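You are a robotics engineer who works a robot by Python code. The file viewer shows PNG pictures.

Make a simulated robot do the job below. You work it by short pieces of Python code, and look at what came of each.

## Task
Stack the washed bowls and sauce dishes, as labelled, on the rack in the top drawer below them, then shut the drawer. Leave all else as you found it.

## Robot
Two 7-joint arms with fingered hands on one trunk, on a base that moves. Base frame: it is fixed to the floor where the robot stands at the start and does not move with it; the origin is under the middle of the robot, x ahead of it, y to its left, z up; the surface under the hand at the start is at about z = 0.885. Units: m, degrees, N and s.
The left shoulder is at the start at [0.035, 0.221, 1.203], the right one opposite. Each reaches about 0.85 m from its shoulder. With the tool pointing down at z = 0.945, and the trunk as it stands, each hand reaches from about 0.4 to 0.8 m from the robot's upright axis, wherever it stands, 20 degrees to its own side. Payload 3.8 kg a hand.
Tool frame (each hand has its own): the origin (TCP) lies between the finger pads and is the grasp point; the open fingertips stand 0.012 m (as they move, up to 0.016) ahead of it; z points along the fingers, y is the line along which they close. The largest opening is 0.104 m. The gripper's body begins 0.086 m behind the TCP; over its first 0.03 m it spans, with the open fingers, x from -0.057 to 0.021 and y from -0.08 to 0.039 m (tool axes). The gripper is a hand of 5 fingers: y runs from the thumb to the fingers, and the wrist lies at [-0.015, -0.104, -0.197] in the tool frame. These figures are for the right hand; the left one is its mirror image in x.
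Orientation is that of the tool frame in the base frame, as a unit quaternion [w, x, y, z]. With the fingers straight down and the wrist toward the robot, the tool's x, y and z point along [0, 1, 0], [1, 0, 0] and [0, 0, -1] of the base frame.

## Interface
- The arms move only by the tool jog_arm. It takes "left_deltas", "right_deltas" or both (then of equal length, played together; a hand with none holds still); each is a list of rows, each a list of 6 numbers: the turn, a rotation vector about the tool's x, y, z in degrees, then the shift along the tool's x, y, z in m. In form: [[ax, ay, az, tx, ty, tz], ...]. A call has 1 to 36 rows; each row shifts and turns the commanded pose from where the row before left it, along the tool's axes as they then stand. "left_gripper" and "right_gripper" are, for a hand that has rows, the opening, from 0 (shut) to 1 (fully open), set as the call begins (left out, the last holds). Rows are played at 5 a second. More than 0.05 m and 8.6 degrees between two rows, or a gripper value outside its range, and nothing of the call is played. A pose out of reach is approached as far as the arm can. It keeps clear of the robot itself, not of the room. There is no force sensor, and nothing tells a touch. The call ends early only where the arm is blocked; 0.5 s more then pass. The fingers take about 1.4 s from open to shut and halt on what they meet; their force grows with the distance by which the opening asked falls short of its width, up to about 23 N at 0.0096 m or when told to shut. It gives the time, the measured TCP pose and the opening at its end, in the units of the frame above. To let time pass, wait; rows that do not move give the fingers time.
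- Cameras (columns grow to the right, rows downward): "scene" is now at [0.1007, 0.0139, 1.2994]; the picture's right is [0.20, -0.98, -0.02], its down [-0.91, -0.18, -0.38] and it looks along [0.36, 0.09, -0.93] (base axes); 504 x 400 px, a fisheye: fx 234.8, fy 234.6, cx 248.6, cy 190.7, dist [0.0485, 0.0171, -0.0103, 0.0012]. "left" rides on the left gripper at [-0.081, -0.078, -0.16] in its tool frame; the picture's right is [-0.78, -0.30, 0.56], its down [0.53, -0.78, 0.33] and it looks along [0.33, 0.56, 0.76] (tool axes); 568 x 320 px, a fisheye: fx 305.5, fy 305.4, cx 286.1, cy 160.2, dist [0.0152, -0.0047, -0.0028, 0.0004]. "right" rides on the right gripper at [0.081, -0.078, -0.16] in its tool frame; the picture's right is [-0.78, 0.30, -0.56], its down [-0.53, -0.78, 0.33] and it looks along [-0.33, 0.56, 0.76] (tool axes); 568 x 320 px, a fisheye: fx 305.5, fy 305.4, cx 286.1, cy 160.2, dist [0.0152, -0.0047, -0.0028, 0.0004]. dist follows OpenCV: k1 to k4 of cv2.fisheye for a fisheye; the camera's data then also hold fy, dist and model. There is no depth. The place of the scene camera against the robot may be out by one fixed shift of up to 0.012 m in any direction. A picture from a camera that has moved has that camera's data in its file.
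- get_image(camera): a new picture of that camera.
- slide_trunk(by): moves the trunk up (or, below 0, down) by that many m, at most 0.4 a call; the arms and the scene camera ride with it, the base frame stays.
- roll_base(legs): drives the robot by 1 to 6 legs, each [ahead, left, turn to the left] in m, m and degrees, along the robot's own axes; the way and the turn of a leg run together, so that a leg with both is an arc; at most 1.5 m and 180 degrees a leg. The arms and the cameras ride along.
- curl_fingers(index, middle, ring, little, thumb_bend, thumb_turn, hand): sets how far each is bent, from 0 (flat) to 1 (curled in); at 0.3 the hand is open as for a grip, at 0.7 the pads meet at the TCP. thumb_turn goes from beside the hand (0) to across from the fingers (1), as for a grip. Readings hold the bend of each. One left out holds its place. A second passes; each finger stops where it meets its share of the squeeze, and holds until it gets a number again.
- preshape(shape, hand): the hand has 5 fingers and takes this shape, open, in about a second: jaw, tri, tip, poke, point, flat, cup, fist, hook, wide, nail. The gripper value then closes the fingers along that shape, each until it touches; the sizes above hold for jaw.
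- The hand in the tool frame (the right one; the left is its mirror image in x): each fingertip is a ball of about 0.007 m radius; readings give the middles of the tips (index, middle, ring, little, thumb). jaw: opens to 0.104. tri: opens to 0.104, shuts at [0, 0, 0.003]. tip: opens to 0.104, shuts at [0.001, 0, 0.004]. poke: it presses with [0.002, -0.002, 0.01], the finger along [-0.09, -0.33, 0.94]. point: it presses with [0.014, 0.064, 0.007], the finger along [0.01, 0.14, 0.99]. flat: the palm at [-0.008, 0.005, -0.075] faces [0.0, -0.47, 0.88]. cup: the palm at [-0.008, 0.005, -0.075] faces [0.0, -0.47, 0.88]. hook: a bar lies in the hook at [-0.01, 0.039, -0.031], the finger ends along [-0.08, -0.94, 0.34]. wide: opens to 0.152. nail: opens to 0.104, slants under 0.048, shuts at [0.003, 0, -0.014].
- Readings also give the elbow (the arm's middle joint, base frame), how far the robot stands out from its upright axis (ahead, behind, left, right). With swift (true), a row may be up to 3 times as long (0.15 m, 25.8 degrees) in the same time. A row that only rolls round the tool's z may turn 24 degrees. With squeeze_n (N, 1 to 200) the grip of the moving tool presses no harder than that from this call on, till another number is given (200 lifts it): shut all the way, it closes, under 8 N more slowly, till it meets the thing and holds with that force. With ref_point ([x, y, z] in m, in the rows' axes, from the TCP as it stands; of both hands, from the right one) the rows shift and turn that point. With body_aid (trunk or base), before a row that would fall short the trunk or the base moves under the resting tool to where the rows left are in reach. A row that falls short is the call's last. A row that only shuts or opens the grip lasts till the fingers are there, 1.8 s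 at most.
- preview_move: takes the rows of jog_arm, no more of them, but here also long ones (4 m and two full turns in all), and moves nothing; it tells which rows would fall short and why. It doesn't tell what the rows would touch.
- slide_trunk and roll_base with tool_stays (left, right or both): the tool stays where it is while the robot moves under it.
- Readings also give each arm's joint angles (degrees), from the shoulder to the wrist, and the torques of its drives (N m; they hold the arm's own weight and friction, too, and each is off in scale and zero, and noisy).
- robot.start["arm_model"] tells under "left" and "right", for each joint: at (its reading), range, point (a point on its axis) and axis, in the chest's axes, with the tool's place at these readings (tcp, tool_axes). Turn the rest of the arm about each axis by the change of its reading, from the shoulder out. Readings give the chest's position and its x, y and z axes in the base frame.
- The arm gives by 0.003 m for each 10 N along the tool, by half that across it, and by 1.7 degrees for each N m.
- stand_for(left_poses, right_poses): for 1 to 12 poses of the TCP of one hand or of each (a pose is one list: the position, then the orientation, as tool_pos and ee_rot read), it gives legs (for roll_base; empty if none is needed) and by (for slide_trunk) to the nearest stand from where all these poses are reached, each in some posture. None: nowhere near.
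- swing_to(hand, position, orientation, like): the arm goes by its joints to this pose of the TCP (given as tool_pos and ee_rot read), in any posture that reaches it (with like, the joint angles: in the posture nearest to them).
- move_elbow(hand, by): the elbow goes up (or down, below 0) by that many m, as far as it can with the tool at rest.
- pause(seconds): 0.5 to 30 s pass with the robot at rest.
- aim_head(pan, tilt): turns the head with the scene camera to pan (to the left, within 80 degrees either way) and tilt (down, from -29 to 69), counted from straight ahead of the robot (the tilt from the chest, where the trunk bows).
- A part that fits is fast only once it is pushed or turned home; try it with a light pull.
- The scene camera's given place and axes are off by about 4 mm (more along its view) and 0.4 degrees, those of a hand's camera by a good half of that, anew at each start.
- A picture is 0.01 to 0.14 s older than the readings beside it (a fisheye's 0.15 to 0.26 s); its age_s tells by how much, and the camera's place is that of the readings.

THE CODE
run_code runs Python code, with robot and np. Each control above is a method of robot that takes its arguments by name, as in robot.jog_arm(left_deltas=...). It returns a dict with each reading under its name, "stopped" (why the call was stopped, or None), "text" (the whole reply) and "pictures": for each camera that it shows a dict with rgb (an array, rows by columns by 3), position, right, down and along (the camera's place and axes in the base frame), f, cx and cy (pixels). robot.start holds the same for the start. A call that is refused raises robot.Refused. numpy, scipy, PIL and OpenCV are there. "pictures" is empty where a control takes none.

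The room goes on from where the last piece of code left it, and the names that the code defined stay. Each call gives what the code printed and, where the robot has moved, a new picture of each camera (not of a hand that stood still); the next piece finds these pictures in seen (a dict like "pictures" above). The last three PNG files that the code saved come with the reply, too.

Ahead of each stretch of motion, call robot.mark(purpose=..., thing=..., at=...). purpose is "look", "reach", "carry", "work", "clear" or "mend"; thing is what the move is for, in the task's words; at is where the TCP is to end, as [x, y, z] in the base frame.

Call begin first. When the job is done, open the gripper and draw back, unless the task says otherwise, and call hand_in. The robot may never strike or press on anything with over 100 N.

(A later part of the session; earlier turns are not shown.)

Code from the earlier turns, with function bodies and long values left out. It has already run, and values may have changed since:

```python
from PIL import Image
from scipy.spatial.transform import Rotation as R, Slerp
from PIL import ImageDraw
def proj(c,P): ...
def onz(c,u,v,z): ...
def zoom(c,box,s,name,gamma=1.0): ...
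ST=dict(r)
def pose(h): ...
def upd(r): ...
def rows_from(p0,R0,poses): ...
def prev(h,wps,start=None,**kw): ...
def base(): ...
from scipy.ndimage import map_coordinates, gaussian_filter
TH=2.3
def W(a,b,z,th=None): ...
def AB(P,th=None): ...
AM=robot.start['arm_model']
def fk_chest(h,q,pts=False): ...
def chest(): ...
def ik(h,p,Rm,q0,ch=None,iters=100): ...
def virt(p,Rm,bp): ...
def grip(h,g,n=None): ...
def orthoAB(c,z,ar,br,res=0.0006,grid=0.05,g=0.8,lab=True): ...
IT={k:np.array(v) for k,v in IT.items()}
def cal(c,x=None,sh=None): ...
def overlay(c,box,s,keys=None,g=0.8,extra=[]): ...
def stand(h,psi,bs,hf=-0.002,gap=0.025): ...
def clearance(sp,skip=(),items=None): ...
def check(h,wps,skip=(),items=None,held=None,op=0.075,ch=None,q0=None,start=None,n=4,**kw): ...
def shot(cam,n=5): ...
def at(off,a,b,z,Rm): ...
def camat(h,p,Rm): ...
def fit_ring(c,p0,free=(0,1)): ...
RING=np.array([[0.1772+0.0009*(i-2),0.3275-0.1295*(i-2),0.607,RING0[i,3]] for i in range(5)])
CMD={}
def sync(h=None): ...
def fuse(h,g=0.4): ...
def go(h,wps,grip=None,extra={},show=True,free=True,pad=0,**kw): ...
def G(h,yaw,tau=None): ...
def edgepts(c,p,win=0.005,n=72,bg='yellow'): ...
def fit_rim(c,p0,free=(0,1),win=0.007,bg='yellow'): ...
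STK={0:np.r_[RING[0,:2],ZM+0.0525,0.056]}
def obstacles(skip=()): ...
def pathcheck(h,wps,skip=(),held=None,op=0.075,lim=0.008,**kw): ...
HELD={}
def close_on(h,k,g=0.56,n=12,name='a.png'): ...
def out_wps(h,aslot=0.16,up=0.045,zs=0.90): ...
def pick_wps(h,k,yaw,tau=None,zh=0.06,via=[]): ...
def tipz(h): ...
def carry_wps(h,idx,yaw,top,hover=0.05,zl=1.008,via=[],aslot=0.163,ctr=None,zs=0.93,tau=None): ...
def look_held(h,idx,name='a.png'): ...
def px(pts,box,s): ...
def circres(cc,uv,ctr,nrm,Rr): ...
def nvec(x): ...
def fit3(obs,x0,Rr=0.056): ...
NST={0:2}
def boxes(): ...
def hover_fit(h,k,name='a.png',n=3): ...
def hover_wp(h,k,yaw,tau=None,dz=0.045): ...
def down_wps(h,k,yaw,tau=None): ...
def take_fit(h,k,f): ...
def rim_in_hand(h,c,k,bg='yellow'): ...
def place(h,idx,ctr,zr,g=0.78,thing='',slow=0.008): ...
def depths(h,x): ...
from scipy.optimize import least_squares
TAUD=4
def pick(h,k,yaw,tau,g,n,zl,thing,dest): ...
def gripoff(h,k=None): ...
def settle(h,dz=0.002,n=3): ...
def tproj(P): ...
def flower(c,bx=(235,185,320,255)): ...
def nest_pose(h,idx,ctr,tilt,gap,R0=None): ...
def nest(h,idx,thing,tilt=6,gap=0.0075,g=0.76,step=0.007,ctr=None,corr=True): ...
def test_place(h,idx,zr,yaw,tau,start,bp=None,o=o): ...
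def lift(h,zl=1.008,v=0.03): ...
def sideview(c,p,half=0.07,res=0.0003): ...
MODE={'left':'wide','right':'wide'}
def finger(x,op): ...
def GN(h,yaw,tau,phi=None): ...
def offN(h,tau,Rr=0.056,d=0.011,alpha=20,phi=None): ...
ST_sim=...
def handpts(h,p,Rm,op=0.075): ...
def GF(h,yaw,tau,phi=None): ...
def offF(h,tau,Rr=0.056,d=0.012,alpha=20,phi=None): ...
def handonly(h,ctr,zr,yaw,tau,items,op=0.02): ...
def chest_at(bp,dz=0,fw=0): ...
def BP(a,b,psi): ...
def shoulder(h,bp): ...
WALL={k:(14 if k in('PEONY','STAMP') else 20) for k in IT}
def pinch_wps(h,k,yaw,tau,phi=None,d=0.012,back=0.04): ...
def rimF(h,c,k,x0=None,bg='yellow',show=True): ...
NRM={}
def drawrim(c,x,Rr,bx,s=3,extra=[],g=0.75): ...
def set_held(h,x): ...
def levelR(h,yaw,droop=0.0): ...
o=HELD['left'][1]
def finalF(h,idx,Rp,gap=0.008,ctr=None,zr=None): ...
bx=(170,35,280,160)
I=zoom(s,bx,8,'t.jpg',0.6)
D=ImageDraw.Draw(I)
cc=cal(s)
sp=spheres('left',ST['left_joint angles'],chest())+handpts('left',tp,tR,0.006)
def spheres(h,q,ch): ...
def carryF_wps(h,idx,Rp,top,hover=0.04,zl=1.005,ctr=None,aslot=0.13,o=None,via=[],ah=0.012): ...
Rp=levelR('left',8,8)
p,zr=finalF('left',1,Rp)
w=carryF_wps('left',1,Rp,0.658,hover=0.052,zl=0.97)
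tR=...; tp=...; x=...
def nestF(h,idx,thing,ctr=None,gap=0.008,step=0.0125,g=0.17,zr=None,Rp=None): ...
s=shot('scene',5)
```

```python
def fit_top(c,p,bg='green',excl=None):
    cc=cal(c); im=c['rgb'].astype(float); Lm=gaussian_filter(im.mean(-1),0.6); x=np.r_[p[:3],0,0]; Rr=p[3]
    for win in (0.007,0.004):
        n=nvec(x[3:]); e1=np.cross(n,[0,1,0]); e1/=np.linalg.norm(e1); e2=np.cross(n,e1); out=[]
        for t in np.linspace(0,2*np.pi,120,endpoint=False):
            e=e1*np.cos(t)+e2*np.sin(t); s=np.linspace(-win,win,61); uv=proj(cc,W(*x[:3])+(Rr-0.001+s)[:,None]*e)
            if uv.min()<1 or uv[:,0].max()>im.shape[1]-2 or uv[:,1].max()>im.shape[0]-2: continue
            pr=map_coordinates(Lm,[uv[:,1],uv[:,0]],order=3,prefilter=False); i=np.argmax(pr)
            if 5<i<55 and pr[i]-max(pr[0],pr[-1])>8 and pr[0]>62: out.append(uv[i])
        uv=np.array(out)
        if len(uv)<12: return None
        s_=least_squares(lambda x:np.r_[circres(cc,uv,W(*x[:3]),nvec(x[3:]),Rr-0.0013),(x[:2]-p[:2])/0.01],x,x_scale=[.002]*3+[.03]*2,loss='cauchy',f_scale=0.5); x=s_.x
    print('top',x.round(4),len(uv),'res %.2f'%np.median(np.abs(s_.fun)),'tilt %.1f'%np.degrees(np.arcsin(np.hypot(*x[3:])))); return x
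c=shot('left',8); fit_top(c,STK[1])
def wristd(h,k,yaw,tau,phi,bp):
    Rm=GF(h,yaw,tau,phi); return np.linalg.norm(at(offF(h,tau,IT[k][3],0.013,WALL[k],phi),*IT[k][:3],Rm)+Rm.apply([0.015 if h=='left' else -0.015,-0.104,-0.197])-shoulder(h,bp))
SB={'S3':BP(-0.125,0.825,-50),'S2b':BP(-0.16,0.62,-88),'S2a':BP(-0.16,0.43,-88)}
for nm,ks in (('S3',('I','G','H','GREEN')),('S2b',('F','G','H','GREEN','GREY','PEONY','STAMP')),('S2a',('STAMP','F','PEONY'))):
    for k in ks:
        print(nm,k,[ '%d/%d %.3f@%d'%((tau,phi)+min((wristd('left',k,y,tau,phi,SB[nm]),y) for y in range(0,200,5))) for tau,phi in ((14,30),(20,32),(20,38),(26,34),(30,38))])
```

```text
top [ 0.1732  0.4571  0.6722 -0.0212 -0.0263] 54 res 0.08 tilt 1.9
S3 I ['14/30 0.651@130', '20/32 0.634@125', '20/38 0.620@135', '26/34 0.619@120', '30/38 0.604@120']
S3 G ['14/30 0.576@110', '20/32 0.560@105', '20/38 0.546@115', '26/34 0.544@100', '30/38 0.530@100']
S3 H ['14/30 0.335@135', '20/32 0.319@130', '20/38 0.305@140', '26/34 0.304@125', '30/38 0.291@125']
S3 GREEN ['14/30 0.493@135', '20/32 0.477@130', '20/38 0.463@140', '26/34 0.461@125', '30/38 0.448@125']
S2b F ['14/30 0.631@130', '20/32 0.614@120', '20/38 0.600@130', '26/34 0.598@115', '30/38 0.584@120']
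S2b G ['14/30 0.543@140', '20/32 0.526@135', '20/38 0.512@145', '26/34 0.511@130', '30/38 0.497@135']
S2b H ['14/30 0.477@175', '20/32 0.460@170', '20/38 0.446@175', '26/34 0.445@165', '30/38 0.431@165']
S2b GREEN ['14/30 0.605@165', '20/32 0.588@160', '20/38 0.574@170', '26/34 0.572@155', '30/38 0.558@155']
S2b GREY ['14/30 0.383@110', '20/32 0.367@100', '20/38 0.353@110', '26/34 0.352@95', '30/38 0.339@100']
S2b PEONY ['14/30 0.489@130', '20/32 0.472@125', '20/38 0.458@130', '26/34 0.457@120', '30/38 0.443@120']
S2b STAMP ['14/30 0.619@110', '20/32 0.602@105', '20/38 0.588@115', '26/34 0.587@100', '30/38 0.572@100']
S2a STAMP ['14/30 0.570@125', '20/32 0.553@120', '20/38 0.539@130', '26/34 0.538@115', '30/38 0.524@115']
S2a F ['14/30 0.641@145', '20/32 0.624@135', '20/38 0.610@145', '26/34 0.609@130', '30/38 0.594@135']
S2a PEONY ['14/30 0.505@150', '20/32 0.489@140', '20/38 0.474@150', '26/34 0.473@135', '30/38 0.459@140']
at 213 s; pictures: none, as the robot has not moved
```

```python
STK[1]=np.array([0.1745,0.4575,0.672,0.056])
def held_nom(h,k,tau,d=0.011):
    ph=WALL[k]+15; return offF(h,tau,IT[k][3],d,WALL[k],ph),ph
def hand_cl(h,p,Rm,items,op=0.012):
    m=np.array([1 if h=='right' else -1,1,1]); T=lambda v:p+Rm.apply(np.array(v)*m)
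    sp=[(T([0.081+0.0026,-0.078-0.0045,-0.16-0.006]),0.022)]+[(T([-0.015,-0.104+0.6*s,-0.197+0.8*s]),0.034) for s in (0.03,0.06,0.09)]+[(T([-0.015,-0.104,-0.197]),0.048)]+handpts(h,p,Rm,op)
    return sorted([(round(float(v[0]),3),k,v[1]) for k,v in clearance(sp,(),items).items()])
for idx,zr in ((0,0.692),(0,0.72),(1,0.693),(2,0.659),(2,0.68)):
  items={'s%d'%i:v for i,v in ST_sim.items() if i!=idx}
  for tau in (14,22):
    o_,ph=held_nom('left','F',tau); out=[]
    for dr in (2,5,8,11):
        b=max((hand_cl('left',at(o_,*RING[idx][:2],zr,GF('left',y,tau,ph-dr)),GF('left',y,tau,ph-dr),items)[0],y) for y in range(-10,41,5)); out.append((dr,b[1],b[0]))
    print(idx,zr,tau,out)
```

```text
0 0.692 14 [(2, 5, (-0.006, 'counter', 0)), (5, 5, (0.004, 'counter', 0)), (8, 5, (0.014, 'counter', 3)), (11, 10, (0.02, 'railL', 22))]
0 0.692 22 [(2, 10, (-0.006, 'counter', 0)), (5, 5, (0.005, 'counter', 0)), (8, 0, (0.014, 'counter', 4)), (11, 0, (0.02, 'counter', 3))]
0 0.72 14 [(2, 15, (0.006, 'counter', 31)), (5, 20, (0.006, 'counter', 31)), (8, 20, (0.007, 'counter', 31)), (11, 20, (0.009, 'counter', 31))]
0 0.72 22 [(2, 15, (0.01, 'railL', 22)), (5, 15, (0.01, 'counter', 31)), (8, 15, (0.01, 'counter', 31)), (11, 15, (0.01, 'railL', 22))]
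1 0.693 14 [(2, 5, (-0.006, 'counter', 0)), (5, 5, (0.004, 'counter', 0)), (8, 5, (0.013, 'counter', 3)), (11, 10, (0.022, 'counter', 31))]
1 0.693 22 [(2, 25, (-0.004, 'counter', 0)), (5, 25, (0.005, 's0', 22)), (8, 5, (0.016, 'counter', 0)), (11, 10, (0.026, 'counter', 0))]
2 0.659 14 [(2, 5, (-0.01, 'counter', 4)), (5, 5, (0.001, 'counter', 4)), (8, 5, (0.012, 'counter', 4)), (11, 10, (0.02, 'counter', 0))]
2 0.659 22 [(2, 25, (-0.007, 's1', 28)), (5, 5, (0.003, 'counter', 0)), (8, 10, (0.013, 'counter', 0)), (11, 5, (0.023, 'cab', 29))]
2 0.68 14 [(2, 5, (-0.01, 'counter', 4)), (5, 5, (0.002, 'counter', 4)), (8, 5, (0.013, 'counter', 4)), (11, 10, (0.02, 'counter', 0))]
2 0.68 22 [(2, 30, (-0.005, 's1', 22)), (5, 25, (0.004, 'counter', 0)), (8, 20, (0.013, 'counter', 0)), (11, 10, (0.023, 'counter', 0))]
at 213 s; pictures: none, as the robot has not moved
```

```python
def seqF(k,yaw,tau,idx,zr,pyaw=8,h='left'):
    o_,ph=held_nom(h,k,tau); w,_=pinch_wps(h,k,yaw,tau,ph,0.011); Rp=GF(h,pyaw,tau,ph-8)
    w2=[(w[-1][0]+[0,0,0.07],w[-1][1])]+carryF_wps(h,idx,Rp,zr-0.02,hover=0.05,o=o_)+[(at(o_,*RING[idx][:2],zr,Rp),Rp)]
    return w,w2,o_
def vtest(bp,w,h='left',pre=True):
    st=[(W(0.17,0.47,0.72),CMD[h][1]),(W(0.17,0.47,1.0),CMD[h][1])] if pre else []
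    return prev(h,st+[virt(x[0],x[1],bp) for x in w]).replace('\n',' | ')[:260]
def myik(bp,w,h='left',q0=[55,40,-40,70,25,-85,80],skip=(),held=None,items=None):
    ch=chest_at(bp); q=ik(h,w[0][0],w[0][1],q0,ch)[0]
    return check(h,w[1:],items=obstacles(skip) if items is None else items,ch=ch,q0=q,start=w[0][:2],op=0.015,n=2,held=held),q.round()
for nm,k,yaw,tau,idx,zr in (('S3','I',120,26,1,0.695),('S3','G',60,14,0,0.692),('S3','H',70,14,0,0.706),('S3','GREEN',80,14,2,0.659),('S2b','F',120,22,0,0.72),('S2b','GREEN',150,18,2,0.659),('S2b','GREY',70,14,2,0.68),('S2b','PEONY',90,14,3,0.665),('S2a','STAMP',100,14,3,0.69)):
    w,w2,o_=seqF(k,yaw,tau,idx,zr); print(nm,k,vtest(SB[nm],w+w2)); print('     pick',myik(SB[nm],w,skip=(k,)),'\n     place',myik(SB[nm],w2,skip=(k,'stack%d'%idx))[0])
```

```text
S3 I every row is in reach | left fingertips at the last pose, as now bent (base frame): [[0.307, 0.506, 0.686], [0.292, 0.511, 0.679], [0.276, 0.517, 0.676], [0.262, 0.529, 0.679], [0.283, 0.476, 0.703]]
     pick (([('GREEN', (-0.005, 30, 1)), ('counter', (0.019, 23, 2))], np.float64(0.0001), array([ 60.,  55., -12.,  31.,  22., -82., 146.])), array([ 52.,  59.,  -7.,  45.,  26., -91., 149.])) 
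     place ([('counter', (0.018, 0, 26)), ('cab', (0.024, 37, 26))], np.float64(0.0001), array([ 36.,  23., -62.,  82.,  19., -66., 128.]))
S3 G every row is in reach | left fingertips at the last pose, as now bent (base frame): [[0.204, 0.582, 0.682], [0.189, 0.589, 0.678], [0.173, 0.597, 0.678], [0.162, 0.61, 0.684], [0.181, 0.553, 0.7]]
     pick (([('counter', (0.023, 23, 2)), ('cab', (0.068, 23, 2))], np.float64(0.0002), array([ 67.,  45., -21.,  34.,  38., -85.,  91.])), array([ 69.,  48., -21.,  37.,  38., -91.,  91.])) 
     place ([('counter', (0.013, 39, 19)), ('railL', (0.019, 36, 21))], np.float64(0.0001), array([ 30.,  41., -63., 102.,  26., -73., 123.]))
S3 H left hand would fall short: row 3 (row 3: joint 4 at its end (1 is at the shoulder); short by 0.402 m and 77.0 degrees; another posture of the arm reaches the last pose; with body_aid the robot looks for a place from which the rows are in reach) | left fingert
     pick (([('counter', (0.023, 23, 2)), ('bottles', (0.054, 37, 0))], np.float64(0.0002), array([ -29.,   38.,   63.,  112.,   51., -105.,   99.])), array([ -29.,   41.,   69.,  112.,   53., -110.,   98.])) 
     place ([('counter', (-0.018, 3, 20)), ('cab', (0.021, 37, 20))], np.float64(0.0759), array([-66., 147.,  23., 116.,  50., -29., 169.]))
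S3 GREEN left hand would fall short: row 10, 11 (row 10: the arm is stretched; short by 0.036 m and 0.0 degrees; the last pose is in reach with the trunk moved by -0.15 m; with body_aid the robot looks for a place from which the rows are in reach) | left fingertips at 
     pick (([('bottles', (0.008, 4, 0)), ('counter', (0.023, 23, 2))], np.float64(0.0001), array([-10.,  64.,  41.,  72.,  54., -92., 104.])), array([-12.,  65.,  47.,  73.,  54., -97., 102.])) 
     place ([('counter', (0.019, 4, 28)), ('cab', (0.019, 37, 28))], np.float64(0.0355), array([ 61., -12., -95.,  18.,  61., -50., 110.]))
S2b F left hand would fall short: row 3, 4, 5, 6, 7, 8, 9 (row 3: joint 7 at its end (1 is at the shoulder); short by 0.066 m and 11.0 degrees; another posture of the arm reaches the last pose; with body_aid the robot looks for a place from which the rows are in rea
     pick (([('PEONY', (-0.008, 30, 1)), ('counter', (0.02, 23, 2))], np.float64(0.0), array([ 59., 103., -96.,  40., 111., -64., 158.])), array([ 56., 112., -88.,  51., 106., -67., 162.])) 
     place ([('counter', (0.002, 39, 22)), ('railL', (0.019, 30, 23))], np.float64(0.1869), array([  42.,  101., -139.,  129.,  141.,   50.,   42.]))
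S2b GREEN left hand would fall short: row 3, 4, 5, 6, 7, 8, 9, 10 (row 3: joint 4 at its end (1 is at the shoulder); short by 0.886 m and 110.0 degrees; another posture of the arm reaches the last pose; with body_aid the robot looks for a place from which the rows are i
     pick (([('H', (-0.009, 30, 2)), ('counter', (0.022, 23, 2))], np.float64(0.0), array([  71.,  137., -141.,   47.,  144.,  -54.,  139.])), array([  62.,  141., -136.,   55.,  145.,  -54.,  139.])) 
     place ([('counter', (0.012, 0, 28)), ('cab', (0.02, 37, 28))], np.float64(0.1087), array([  2.,  76., -53., 109.,  23., -48., 166.]))
S2b GREY left hand would fall short: row 3, 4, 5, 6, 7, 8, 9 (row 3: joint 4 at its end (1 is at the shoulder); short by 0.518 m and 120.0 degrees; another posture of the arm reaches the last pose; with body_aid the robot looks for a place from which the rows are in re
     pick (([('counter', (0.023, 23, 2)), ('PEONY', (0.06, 16, 2))], np.float64(0.0001), array([ -29.,   34.,   69.,  111.,   42., -109.,  127.])), array([ -30.,   36.,   75.,  112.,   45., -115.,  126.])) 
     place ([('counter', (0.01, 0, 17)), ('cab', (0.017, 37, 17))], np.float64(0.0094), array([-30.,  49.,  -1., 112.,  24., -65., 128.]))
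S2b PEONY left hand would fall short: row 3, 4, 5, 6, 7 (row 3: joint 4 at its end (1 is at the shoulder); short by 0.71 m and 147.0 degrees; another posture of the arm reaches the last pose; with body_aid the robot looks for a place from which the rows are in reach) | 
     pick (([('G', (0.009, 15, 2)), ('counter', (0.03, 23, 2))], np.float64(0.0001), array([ 47., 129., -95.,  81., 116., -51., 133.])), array([ 46., 134., -92.,  84., 117., -55., 131.])) 
     place ([('counter', (0.006, 3, 23)), ('cab', (0.023, 37, 23))], np.float64(0.0607), array([-66., 147.,   1.,  98.,  76., -20., 172.]))
S2a STAMP left hand would fall short: row 3, 4, 5, 6, 7, 8, 9, 10, 11 (row 3: joint 7 at its end (1 is at the shoulder); short by 0.123 m and 25.0 degrees; another posture of the arm reaches the last pose; with body_aid the robot looks for a place from which the rows ar
     pick (([('counter', (0.03, 23, 2)), ('PEONY', (0.066, 27, 2))], np.float64(0.0002), array([ 43., 111., -88.,  54., 121., -62., 135.])), array([ 42., 117., -85.,  58., 120., -65., 135.])) 
     place ([('counter', (0.014, 3, 21)), ('cab', (0.022, 37, 21))], np.float64(0.0506), array([  89.,   88., -147.,  122.,   24.,  -51.,  172.]))
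at 213 s; pictures: scene
```

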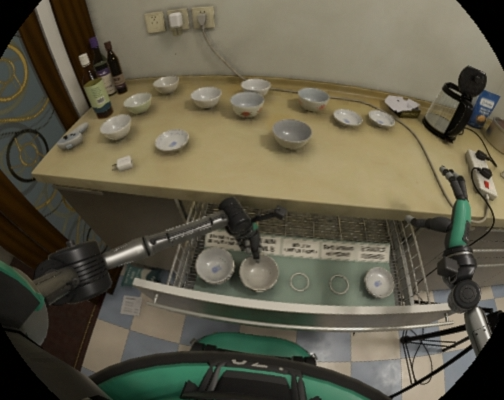

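```python
def standL(psi,bs,gap=0.025):
    bp,sh=stand('left',psi,bs,hf=0.003,gap=gap); return bp
def vprev(bp,w,h='left',n=36):
    """preview of poses w as seen from base pose bp, reached from the present pose by way of free air"""
    p0,R0=CMD[h]; sh=shoulder(h,tuple(base())); wr=np.array([0.015 if h=='left' else -0.015,-0.104,-0.197])
    V=[virt(x[0],x[1],bp) for x in w]; seq=[]
    if p0[2]<0.9: seq=[(np.r_[p0[:2],0.98],R0)]; p0=seq[0][0]
    w0=p0+R0.apply(wr)-sh; w1=V[0][0]+V[0][1].apply(wr)-sh; a0,a1=np.arctan2(w0[1],w0[0]),np.arctan2(w1[1],w1[0]); r0,r1=np.hypot(*w0[:2]),np.hypot(*w1[:2])
    def yawof(Rm): y_=Rm.apply([0,1,0]); return np.arctan2(y_[1],y_[0])
    hd=np.radians(base()[2]); s=1 if h=='left' else -1
    un=lambda y:(s*(y-hd)+np.radians(80))%(2*np.pi)
    dy=s*(un(yawof(V[0][1]))-un(yawof(R0))); Rb=R.from_euler('z',-dy)*V[0][1]; sl=Slerp([0,1],R.concatenate([R0,Rb]))
    for t in np.linspace(0,1,7)[1:-1]:
        Rm=R.from_euler('z',dy*t)*sl(t); a=a0+(a1-a0)*t; r=max(0.42,r0+(r1-r0)*t) if t<0.8 else r0+(r1-r0)*t
        seq.append((sh+[r*np.cos(a),r*np.sin(a),w0[2]+(w1[2]-w0[2])*t]-Rm.apply(wr),Rm))
    n0=len(seq); seq.append(V[0])
    for A_,B_ in zip(V[:-1],V[1:]):
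        m=int(max(1,np.ceil(max(np.linalg.norm(B_[0]-A_[0])/0.2,np.degrees((A_[1].inv()*B_[1]).magnitude())/40)))); sl=Slerp([0,1],R.concatenate([A_[1],B_[1]]))
        seq+=[(A_[0]+(B_[0]-A_[0])*t,sl(t)) for t in np.linspace(0,1,m+1)[1:]]
    try: t=robot.preview_move(**{h+'_deltas':rows_from(*CMD[h],seq)})['text'].split('\n')[0][:200]
    except robot.Refused as e: t='refused '+str(e)[:100]
    return '%s [lead %d of %d]'%(t,n0,len(seq))
SB={'SA':standL(-48,0.83),'S3':BP(-0.125,0.825,-50),'SB':standL(-75,0.55),'SB2':standL(-85,0.56),'SC':standL(-70,0.36)}
for nm,bp in SB.items(): print(nm,AB(np.r_[bp[:2],0]).round(3),AB(shoulder('left',bp)).round(3))
for nm,k,yaw,tau,idx,zr in (('SA','H',70,14,0,0.706),('SA','GREEN',115,20,2,0.659),('SA','GREY',45,14,2,0.68),('SA','F',None,24,0,0.692),('S3','G',55,14,0,0.72),('S3','I',115,26,1,0.695),('SB','PEONY',60,14,3,0.665),('SB','STAMP',85,22,3,0.69),('SB2','STAMP',80,20,3,0.69),('SB2','F',105,24,None,0),('SB','F',105,30,None,0)):
    w,w2,o_=seqF(k,yaw or 0,tau,idx or 0,zr)
    ww=(w2[1:] if yaw is None else w if idx is None else w+w2)
    print(nm,k,vprev(SB[nm],ww),myik(SB[nm],ww,skip=(k,'stack%s'%idx))[0])
```

```text
SA [-0.217  0.708  0.   ] [-0.034  0.835  1.202]
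S3 [-0.125  0.825  0.   ] [0.063 0.945 1.202]
SB [-0.189  0.527  0.   ] [0.032 0.556 1.202]
SB2 [-0.169  0.576  0.   ] [0.054 0.567 1.202]
SC [-0.197  0.317  0.   ] [0.02  0.366 1.202]
SA H every row is in reach [lead 6 of 17] ([('counter', (0.002, 3, 25)), ('cab', (0.021, 37, 25))], np.float64(0.0249), array([-66., 147.,   8., 110.,  42., -21., 172.]))
SA GREEN every row is in reach [lead 6 of 18] ([('counter', (0.013, 0, 32)), ('cab', (0.021, 37, 32))], np.float64(0.0002), array([ 47.,  14., -62.,  51.,  32., -55., 106.]))
SA GREY every row is in reach [lead 6 of 16] ([('counter', (0.009, 4, 21)), ('cab', (0.017, 37, 21))], np.float64(0.0002), array([ 45.,   9., -49.,  50.,  25., -65.,  96.]))
SA F every row is in reach [lead 6 of 11] ([('railL', (0.003, 36, 9)), ('counter', (0.016, 0, 9))], np.float64(0.0001), array([ -6.,  51., -25., 108.,  26., -55., 106.]))
S3 G every row is in reach [lead 6 of 17] ([('counter', (-0.003, 39, 23)), ('cab', (0.02, 37, 24))], np.float64(0.0001), array([ 31.,  43., -62., 106.,  28., -77., 123.]))
S3 I every row is in reach [lead 6 of 18] ([('GREEN', (0.001, 30, 1)), ('counter', (0.018, 0, 30))], np.float64(0.0002), array([ 37.,  23., -63.,  82.,  19., -65., 128.]))
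SB PEONY every row is in reach [lead 6 of 17] ([('counter', (-0.03, 3, 26)), ('G', (-0.0, 25, 2))], np.float64(0.0844), array([-66., 147.,   5., 103.,  65., -23., 172.]))
SB STAMP every row is in reach [lead 6 of 17] ([('counter', (0.022, 39, 24)), ('cab', (0.025, 37, 25))], np.float64(0.0002), array([  8.,  56., -39., 103.,  20., -64., 139.]))
SB2 STAMP every row is in reach [lead 6 of 17] ([('counter', (0.02, 39, 24)), ('cab', (0.024, 37, 25))], np.float64(0.0002), array([  0.,  56., -29., 103.,  21., -68., 140.]))
SB2 F every row is in reach [lead 6 of 9] ([('PEONY', (0.018, 36, 2)), ('counter', (0.02, 23, 2))], np.float64(0.0001), array([ 50., 100., -99.,  32., 128., -56., 133.]))
SB F every row is in reach [lead 6 of 9] ([('PEONY', (0.009, 36, 2)), ('counter', (0.018, 23, 2))], np.float64(0.0001), array([ 35.,  88., -55.,  25.,  96., -60., 138.]))
at 213 s; pictures: scene
```

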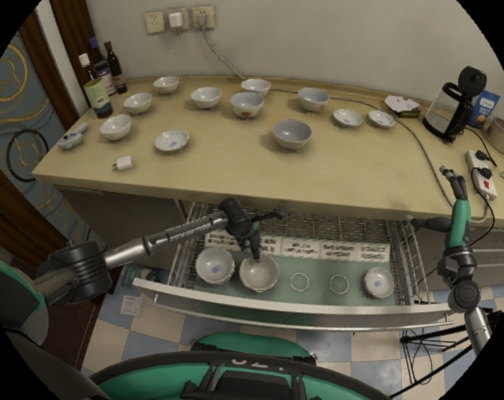

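```python
_ik0=ik
QN=np.array([35,40,-45,85,30,-65,0.]); QW=np.array([1,1,1,0,1,0,0.])
def ik(h,p,Rm,q0,ch=None,iters=100):
    cp,cR=chest() if ch is None else ch; q=np.array(q0,float); rg=np.array(AM[h]['range'])
    q,e,P_=_ik0(h,p,Rm,q,ch,iters)
    if e<1e-3:
        t_,R_,Pc,A_=fk_chest(h,q,True); J=np.vstack([np.cross(A_,t_-Pc).T,0.2*A_.T]); nv=np.linalg.svd(J)[2][-1]
        st=np.clip(-(nv@((q-QN)*QW))*0.3,-4,4); q2,e2,P2=_ik0(h,p,Rm,np.clip(q+st*nv,rg[:,0],rg[:,1]),ch,iters)
        if e2<1e-3: return q2,e2,P2
    return q,e,P_
def outF_wps(h,zs=0.93,da=-0.047,up=0.032):
    p0,R0=CMD[h]; c=AB(p0)
    return [(W(c[0]-0.004,c[1],c[2]+up),R0,0.02),(W(c[0]+da,c[1],c[2]+up+0.035),R0),(W(c[0]+da,c[1],zs),R0)]
def rollto(pts,stays=None):
    b=base(); legs=[]
    for (x,y,hd) in pts:
        t=hd-b[2]; a=np.radians(b[2]+t/2); d=np.array([x,y])-b[:2]; k=1 if abs(t)<1e-3 else np.radians(t/2)/np.sin(np.radians(t/2))
        legs.append([float(k*(d[0]*np.cos(a)+d[1]*np.sin(a))),float(k*(-d[0]*np.sin(a)+d[1]*np.cos(a))),float(t)]); b=np.array([x,y,hd])
    r=upd(robot.roll_base(legs=legs,**({'tool_stays':stays} if stays else {}))); sync(); bb=base()
    print('legs',np.round(legs,3).tolist(),'base',AB(np.r_[bb[:2],0]).round(4)[:2],round(bb[2]-TH,1),'stands out',ST['stands out'],'t',ST['time']); return r
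w=outF_wps('left')+[(W(0.21,0.55,1.02),GF('left',15,10,18)),(W(0.30,0.83,1.03),G('left',45,TAUD))]
SC=standL(-85,0.41); print(AB(np.r_[SC[:2],0]))
for k,yaw in (('D4',-5),('D3',5)):
    Rp=G('left',-82,TAUD); o_=gripoff('left',k)
    ww=[hover_wp('left',k,yaw,TAUD)]+down_wps('left',k,yaw,TAUD)+[(at(o_,0.34,0.14,0.955,G('left',-50,TAUD)),G('left',-50,TAUD)),(at(o_,0.2,0.075,0.95,Rp),Rp),(at(o_,0.168,0.075,0.87,Rp),Rp),(at(o_,0.179,0.075,0.66,Rp),Rp)]
    print(k,vprev(SC,ww))
ok=pathcheck('left',w,skip=('stack1',),op=0.021,lim=0.005)
```

```text
[-0.1688624  0.4256054  0.       ]
D4 every row is in reach [lead 6 of 15]
D3 every row is in reach [lead 6 of 15]
every row is in reach ([('counter', (0.012, 0, 0)), ('cab', (0.021, 37, 0)), ('stack0', (0.034, 28, 0)), ('label', (0.048, 14, 0))], np.float64(0.0001), array([  35.,   61.,  -15.,  115.,   38., -101.,   68.]))
at 213 s; pictures: scene
```

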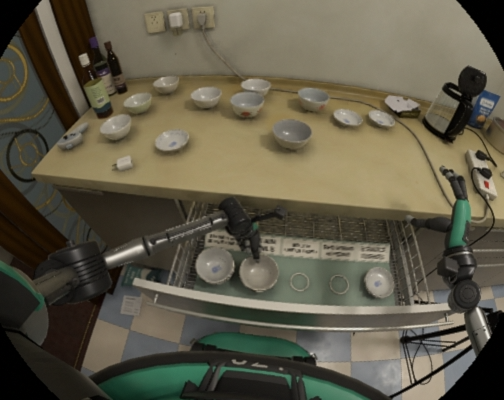

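```python
robot.mark(purpose='clear',thing='plain bowl',at=[float(x) for x in w[-1][0]])
if ok and go('left',w):
    s1=shot('scene',6); overlay(s1,(190,235,320,305),8,keys=[],extra=[STK[1],STK[0]],g=0.75).save('a.png')
    robot.mark(purpose='reach',thing='sauce dish',at=[float(x) for x in down_wps('left','D4',-5,TAUD)[-1][0]])
    rollto([BP(-0.228,0.435,-45),SC])
    s2=shot('scene',6); zoom(s2,(0,0,504,400),2,'b.png',0.7); print(AB(pose('left')[0]).round(3),AB(pose('right')[0]).round(3))
```

```text
left rows 19 at [0.297  0.8303 1.031 ] err [-0.003   0.0003  0.001 ] rot 0.4 open 0.025 q [55.6, 76.0, -42.8, 116.0, 50.2, -90.8, 78.2] t 216.9
legs [[-0.032, -0.021, -45.1], [0.034, 0.051, -40.0]] base [-0.169   0.4253] -85.0 stands out [0.532, 0.34, 0.572, 0.479] t 221.3
[ 0.261 -0.026  1.031] [-0.461 -0.041  0.986]
at 221 s; pictures: scene, right, left, a.png, b.png
```

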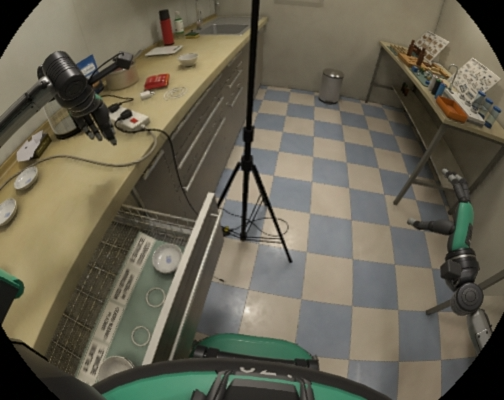

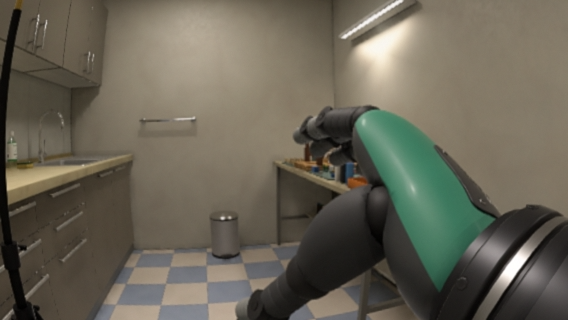

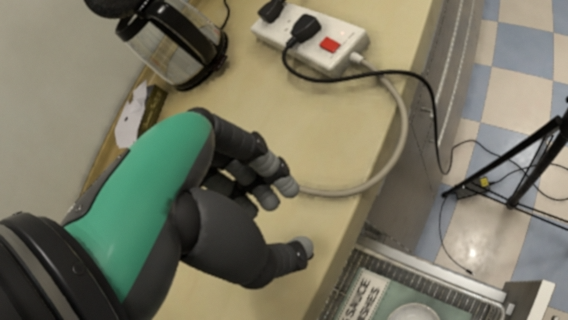

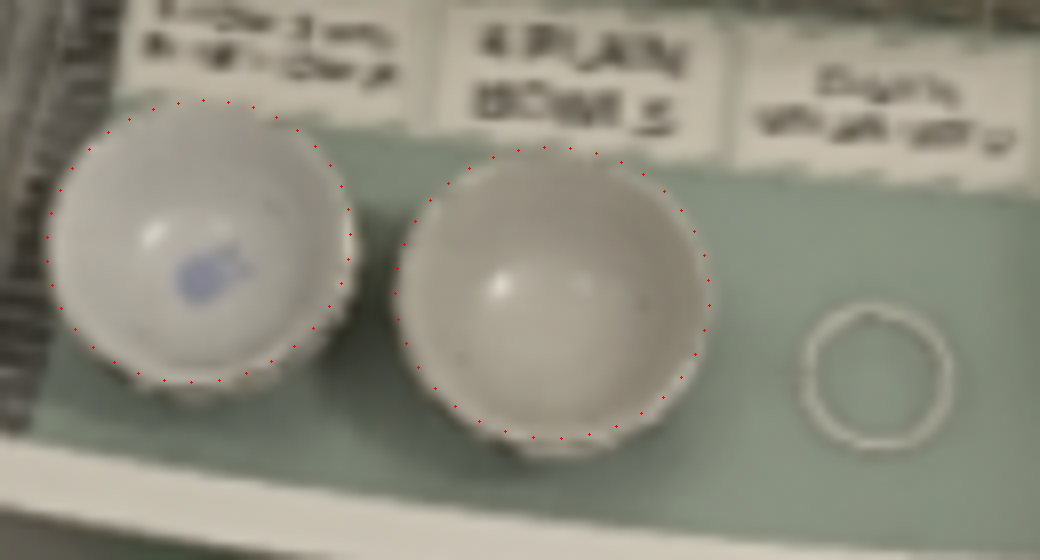

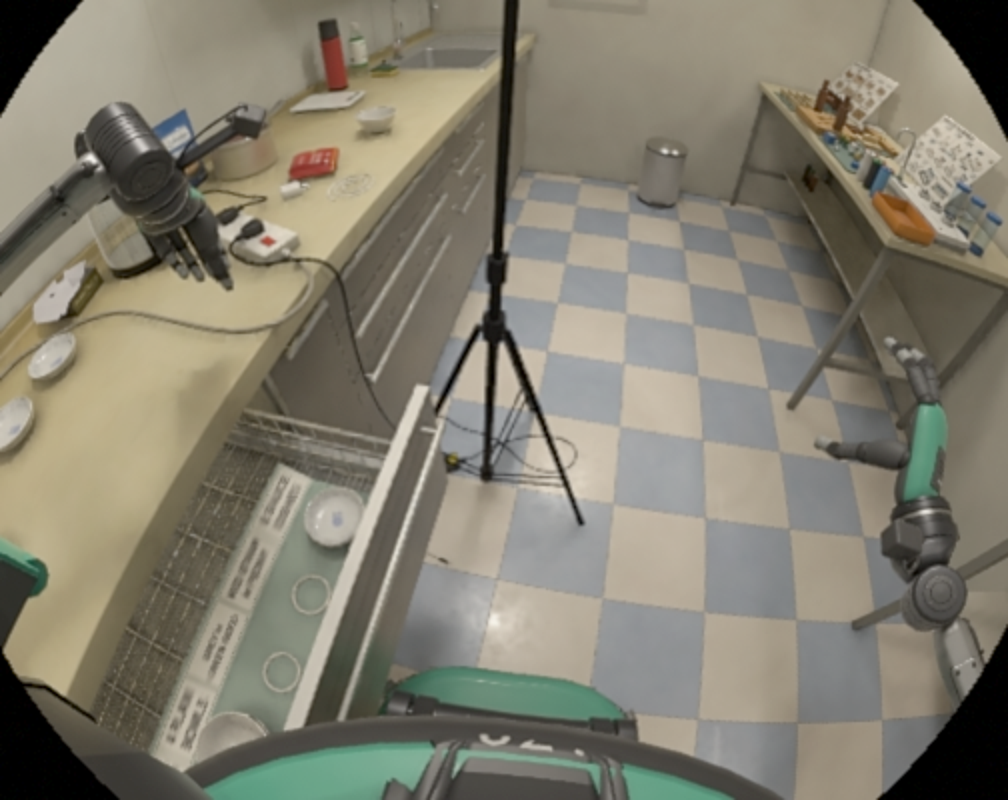

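```python
S2C=s2; R2C=shot('right',6)
print(fit_ring(s2,RING[2]),fit_ring(s2,RING[3]))
for k in ('D3','D4'): print(k,IT[k].round(4),fit_rim(s2,IT[k]))
cc=cal(s2)
for nm,(u,v),z in (('tripod rear foot',(582,523),0),('tripod far foot',(530,408),0),('pole end',(487,475),0.1),('table1 leg',(792,408),0),('table1 leg far',(733,204),0),('table2 leg',(855,628),0),('bin',(658,207),0),('table1 corner',(888,242),0.8),('J',(376,113),0.9375),('red pack',(315,163),0.895),('pot',(243,160),0.93),('coil',(352,185),0.887),('board',(328,101),0.89),('thermos',(338,88),0.885)):
    print(nm,AB(onz(cc,(u+0.5)/2-0.5,(v+0.5)/2-0.5,z)).round(3))
orthoAB(cc,0.0,(-1.5,0.5),(-1.8,0.3),0.002,grid=0.2,g=0.7).save('a.png')
orthoAB(cc,0.90,(0.2,0.95),(-1.4,-0.1),0.0012,grid=0.1,g=0.8).save('b.png')
```

```text
(array([0.1706, 0.3342, 0.607 , 0.0285]), 44, 0.17) (array([0.1721, 0.2055, 0.607 , 0.03  ]), 36, 0.12)
D3 [0.6439 0.2084 0.9075 0.0512] (array([0.638 , 0.2122, 0.9075, 0.0512]), 18, 0.16)
D4 [0.677  0.0706 0.9075 0.0514] (array([0.6708, 0.0743, 0.9075, 0.0514]), 38, 0.16)
tripod rear foot [-0.264 -0.288  0.   ]
tripod far foot [-0.029 -0.681  0.   ]
pole end [ 0.038 -0.336  0.1  ]
table1 leg [-1.036 -0.893  0.   ]
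table1 leg far [-1.017 -2.543  0.   ]
table2 leg [-1.169 -0.058  0.   ]
bin [-0.51  -2.301  0.   ]
table1 corner [-0.957 -0.819  0.8  ]
J [ 0.44  -0.833  0.938]
red pack [ 0.5   -0.602  0.895]
pot [ 0.675 -0.556  0.93 ]
coil [ 0.353 -0.508  0.887]
board [ 0.767 -1.124  0.89 ]
thermos [ 0.831 -1.306  0.885]
at 221 s; pictures: a.png, b.png
```

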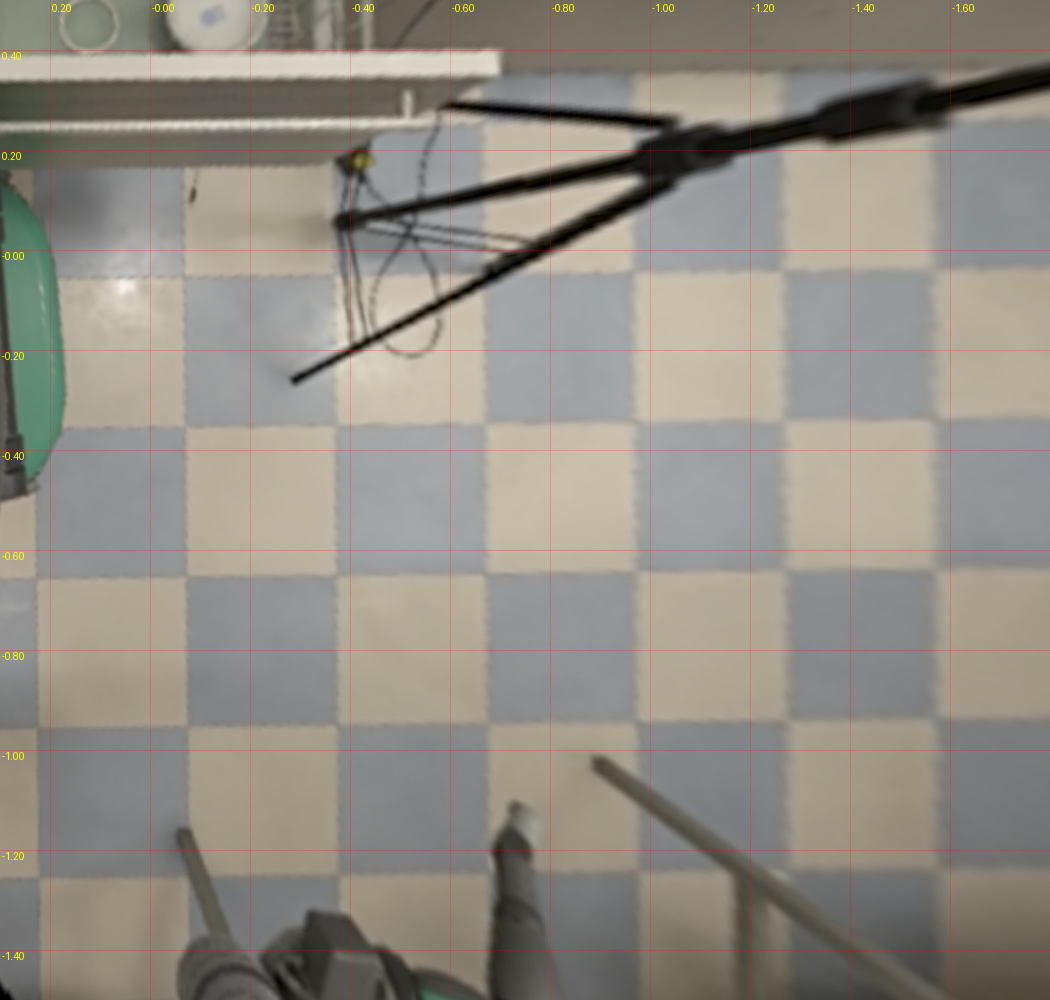

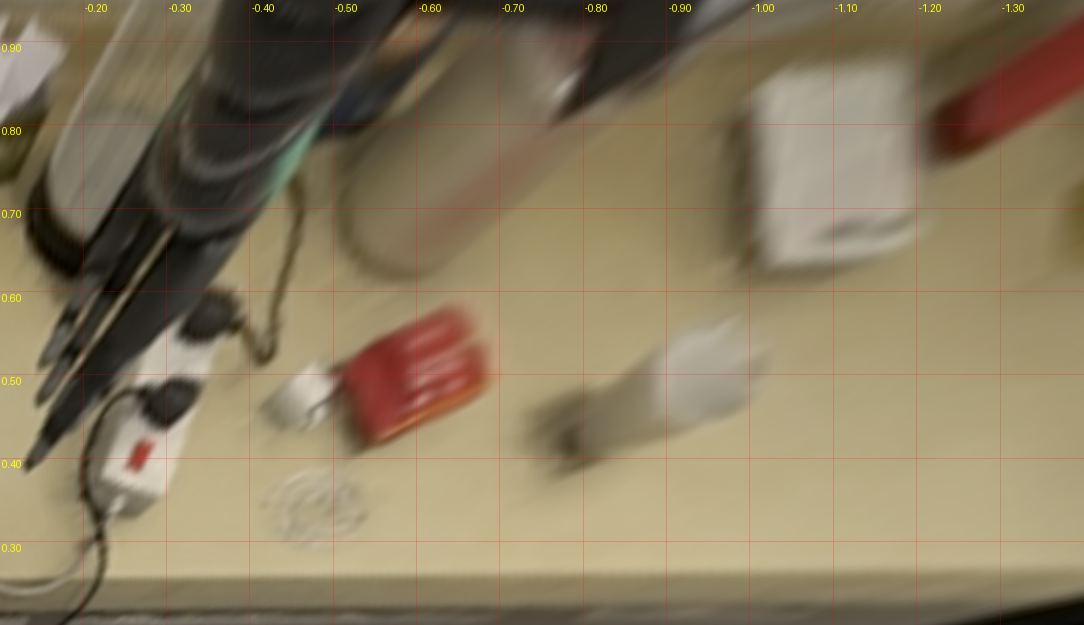

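```python
MODE['left']='wide'
hw=hover_wp('left','D4',-5,TAUD,dz=0.05)
w=[(hw[0]+W(-0.04,-0.01,0.035),hw[1]),hw]
if pathcheck('left',w,op=0.068,lim=0.005):
    robot.mark(purpose='reach',thing='sauce dish',at=[float(x) for x in down_wps('left','D4',-5,TAUD)[-1][0]])
    go('left',w,grip=0.8); c,f,e_=hover_fit('left','D4'); print(fit_rim(c,f,free=(0,1,2)),fit_rim(c,IT['D3']),IT['D3'],fit_rim(c,IT['STAMP']),IT['STAMP'])
```

```text
every row is in reach ([('D4', (0.031, 17, 11)), ('counter', (0.051, 17, 11)), ('kettle', (0.086, 0, 9)), ('D3', (0.087, 29, 11))], np.float64(0.0002), array([ 56.,  67., -29.,  36.,  39., -63.,  47.]))
left rows 12 at [0.6745 0.0674 0.9497] err [-0.0022 -0.0006  0.0005] rot 0.3 open 0.1156 q [59.3, 69.3, -38.6, 36.8, 45.0, -61.7, 49.1] t 224.8
fit D4 [0.6751 0.0718 0.9075 0.0514] 41 0.21 map [0.677  0.0706 0.9075 0.0514]
(array([0.674 , 0.0715, 0.9095, 0.0514]), 41, 0.02) (array([0.6441, 0.2123, 0.9075, 0.0512]), 14, 0.08) [0.64387207 0.20839775 0.9075     0.0512057 ] (array([0.70790493, 0.32903322, 0.9435    , 0.05675405]), 0, 9) [0.70790493 0.32903322 0.9435     0.05675405]
at 226 s; pictures: scene, left, a.png
```

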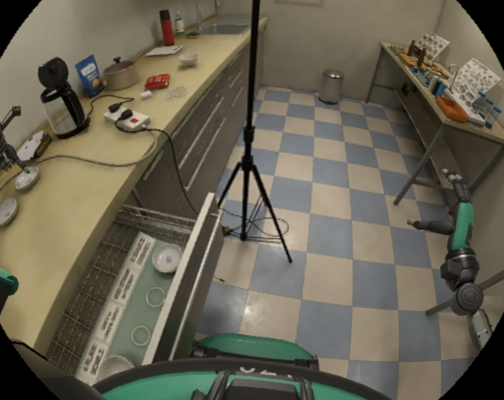

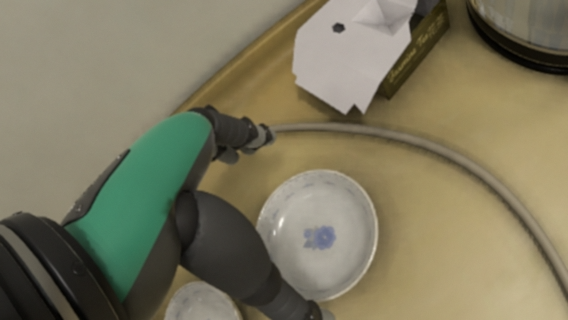

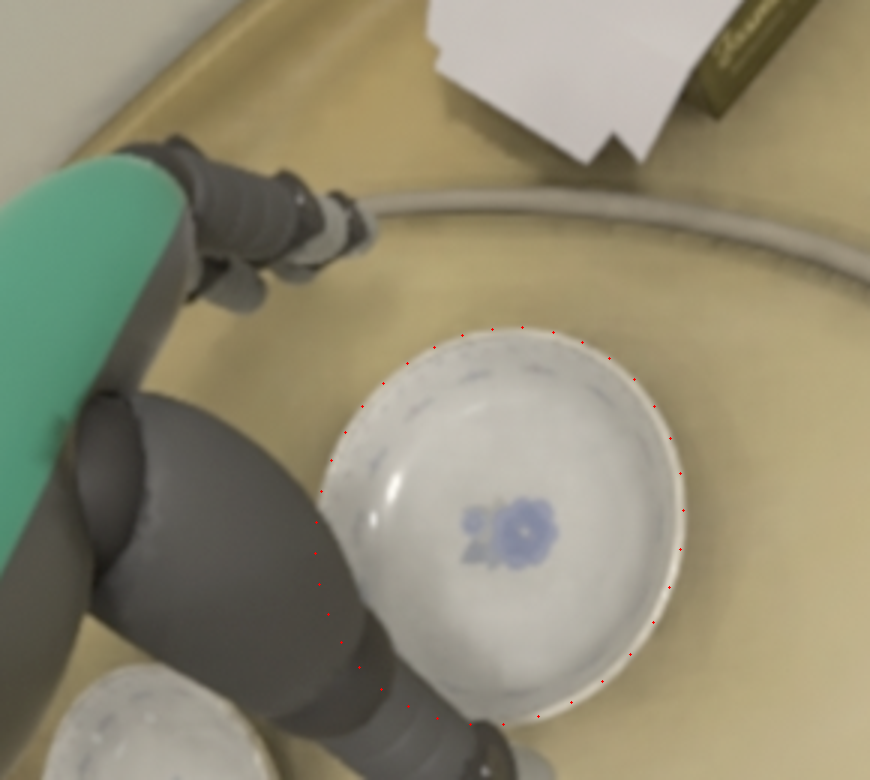

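```python
P=AB(onz(cal(c),np.array([150+380/3,150+500/3,150+620/3]),np.array([60+206/3,60+200/3,60+206/3]),0.889)); dd=np.linalg.norm(P[:,:2]-f[:2],axis=1); print(P.round(3),dd.round(3))
def pick_dish(h,k,yaw,dest):
    go(h,down_wps(h,k,yaw,TAUD)); print('tips z',tipz(h))
    c0_=close_on(h,k,g=0.52,n=10); print('tips z',tipz(h))
    robot.mark(purpose='carry',thing='sauce dish',at=[float(x) for x in dest])
    p0,R0=CMD[h]
    go(h,[(p0+[0,0,0.008],R0,0.0025),(p0+[0,0,0.025],R0,0.008)],vstart=0.003,vend=0.01,free=False); print(ST[h+'_fingertips'])
    c1_=shot(h,5); x=rim_in_hand(h,c1_,k)
    if x is not None: depths(h,x)
    bx=(190,110,390,320) if h=='right' else (178,110,378,320)
    Image.fromarray(np.hstack([np.array(zoom(x_,bx,3,'t.jpg',0.75)) for x_ in (c0_,c1_)])).save('a.png'); return c1_,x
if dd.min()>0.082:
    take_fit('left','D4',f); c1_,x=pick_dish('left','D4',-5,W(0.179,0.075,0.645))
```

```text
[[ 0.796  0.063  0.889]
 [ 0.767  0.028  0.889]
 [ 0.739 -0.001  0.889]] [0.121 0.102 0.097]
left rows 4 at [0.6758 0.0693 0.8997] err [-0.0004 -0.0002  0.0005] rot 0.3 open 0.1156 q [55.6, 66.0, -38.3, 31.6, 45.0, -55.3, 49.5] t 228.9
tips z [0.8999 0.9011 0.904  0.9218 0.9026]
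opening 0.1075 tips [[-0.0063, 0.0575, 0.0038], [0.0113, 0.05, 0.0038], [0.0285, 0.0494, 0.0004], [0.0421, 0.0496, -0.0155], [-0.0001, -0.0643, -0.0007]]
rim [0.6768 0.0731 0.9075 0.0514] 19 0.18 map [0.6764 0.0722 0.9075 0.0514] off [ 0.0031  0.0005 -0.0076] t 230.0
tips z [0.897  0.8958 0.898  0.9129 0.9005]
left rows 6 at [0.677  0.0683 0.9238] err [ 0.0009 -0.0012 -0.0006] rot 0.1 open 0.0839 q [58.7, 69.1, -43.8, 35.1, 48.3, -57.8, 50.6] t 232.2
[[-0.0065, 0.042, 0.0062], [0.011, 0.0428, 0.0039], [0.0284, 0.0468, 0.0001], [0.0434, 0.0478, -0.014], [0.0002, -0.0381, 0.0046]]
few 5
at 232 s; pictures: scene, left, a.png
```

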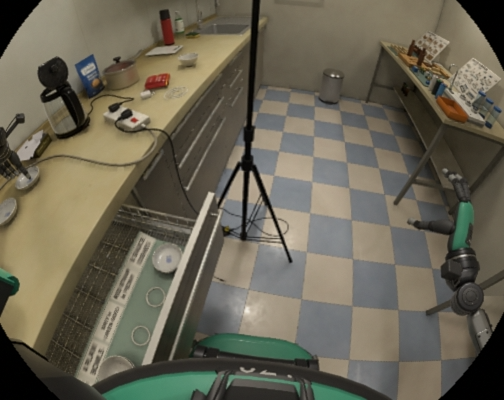

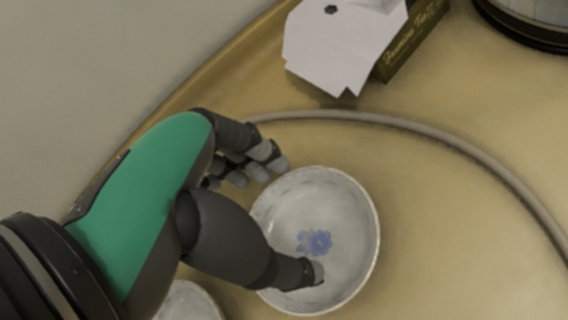

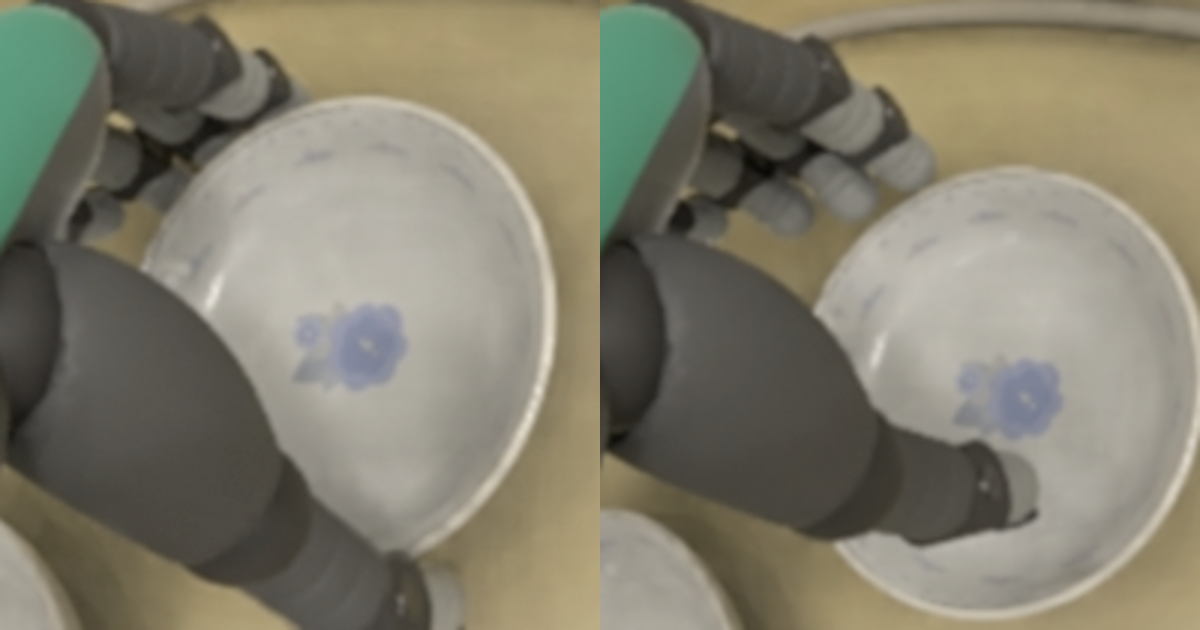

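```python
HELD.pop('left',None)
c=shot('left',4); f,n_,e_=fit_rim(c,IT['D4']); f,n_,e_=fit_rim(c,f); print(f,n_,e_,fit_rim(c,f,free=(0,1,2)))
take_fit('left','D4',f)
for k in ('D3','D4','D5'): WALL[k]=22
Rm=G('left',-5,TAUD); o_=np.array([0.006,0.002,-0.004]); p1=at(o_,*IT['D4'][:3],Rm)
tgt=np.array([0.50,0.115]); R2=G('left',-12,TAUD); p2=at(o_+[0,0.004,0],*tgt,0.9075,R2)
w=[(p1,Rm,0.012),(p2,R2,0.03)]
print(AB(p1).round(4)); pathcheck('left',w,skip=('D4',),op=0.066)
IT['D4b']=np.r_[tgt,0.9075,0.0514]; WALL['D4b']=22; MODE['left']='pinch'
for yaw in (5,25):
    w1,o=pinch_wps('left','D4b',yaw,2,24,0.008,back=0.03); Rp=GF('left',5,2,24)
    ww=w1+[(w1[-1][0]+[0,0,0.05],w1[-1][1])]+carryF_wps('left',4,Rp,0.639,hover=0.045,zl=0.955,o=o)+[(at(o,0.178,0.075,0.654,Rp),Rp)]
    print(yaw,end=' '); pathcheck('left',[(p2+[0,0,0.03],R2)]+ww,skip=('D4','stack4'),op=0.016)
    print(check('left',ww[3:],items={},start=ww[3][:2],op=0.012,held=(o,0.051,0.024),q0=[50,50,-50,70,40,-80,60]))
Tc=np.array([[-0.006,0.016,0.004],[0.011,0.016,0.0045],[0.027,0.016,0],[0,-0.016,0.003]]); print((w1[-1][0]+w1[-1][1].apply(Tc))[:,2].round(4))
for yaw in (90,105,120):
    w1,o=pinch_wps('left','D3',yaw,2,24,0.008,back=0.03); print('D3',yaw,end=' '); pathcheck('left',[(W(0.45,0.2,1.0),GF('left',50,2,24))]+w1,skip=('D3','D4'),op=0.016)
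MODE['left']='wide'
```

```text
[0.667  0.0719 0.9075 0.0514] 39 0.38 (array([0.6656, 0.0716, 0.9098, 0.0514]), 37, 0.17)
[0.6635 0.067  0.9039]
every row is in reach ([('counter', (0.006, 17, 2)), ('D3', (0.026, 25, 5)), ('cab', (0.051, 17, 2)), ('kettle', (0.092, 0, 1))], np.float64(0.0002), array([ 33., 104., -56., 102.,  55., -54.,  98.]))
5 every row is in reach ([('counter', (0.003, 18, 11)), ('D3', (0.016, 30, 11)), ('cab', (0.021, 37, 30)), ('label', (0.021, 15, 30))], np.float64(0.0002), array([ 19.,  57., -48.,  90.,  41., -68., 123.]))
([('frontrail', (0.009, 48, 13)), ('counter', (0.014, 4, 17)), ('cab', (0.021, 37, 17)), ('label', (0.023, 15, 17))], np.float64(0.0002), array([ 19.,  57., -48.,  90.,  41., -68., 123.]))
25 every row is in reach ([('counter', (0.005, 18, 13)), ('cab', (0.021, 37, 32)), ('label', (0.021, 15, 32)), ('D3', (0.021, 25, 13))], np.float64(0.0002), array([ 19.,  57., -48.,  90.,  41., -68., 123.]))
([('frontrail', (0.009, 48, 13)), ('counter', (0.014, 4, 17)), ('cab', (0.021, 37, 17)), ('label', (0.023, 15, 17))], np.float64(0.0001), array([ 19.,  57., -48.,  90.,  41., -68., 123.]))
[0.8928 0.8918 0.8954 0.9066]
D3 90 every row is in reach ([('STAMP', (-0.007, 16, 16)), ('counter', (-0.0, 18, 17)), ('cab', (0.045, 18, 17)), ('GREY', (0.069, 30, 12))], np.float64(0.0002), array([ 42.,  89., -54.,  41.,  91., -84., 128.]))
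D3 105 every row is in reach ([('counter', (-0.0, 18, 19)), ('STAMP', (0.018, 16, 19)), ('cab', (0.045, 18, 19)), ('GREY', (0.068, 30, 14))], np.float64(0.0002), array([ 41.,  90., -55.,  45.,  95., -86., 145.]))
D3 120 every row is in reach ([('counter', (-0.0, 18, 21)), ('STAMP', (0.042, 14, 21)), ('cab', (0.045, 18, 21)), ('GREY', (0.074, 30, 15))], np.float64(0.0002), array([ 41.,  90., -55.,  47.,  97., -88., 162.]))
at 232 s; pictures: scene
```

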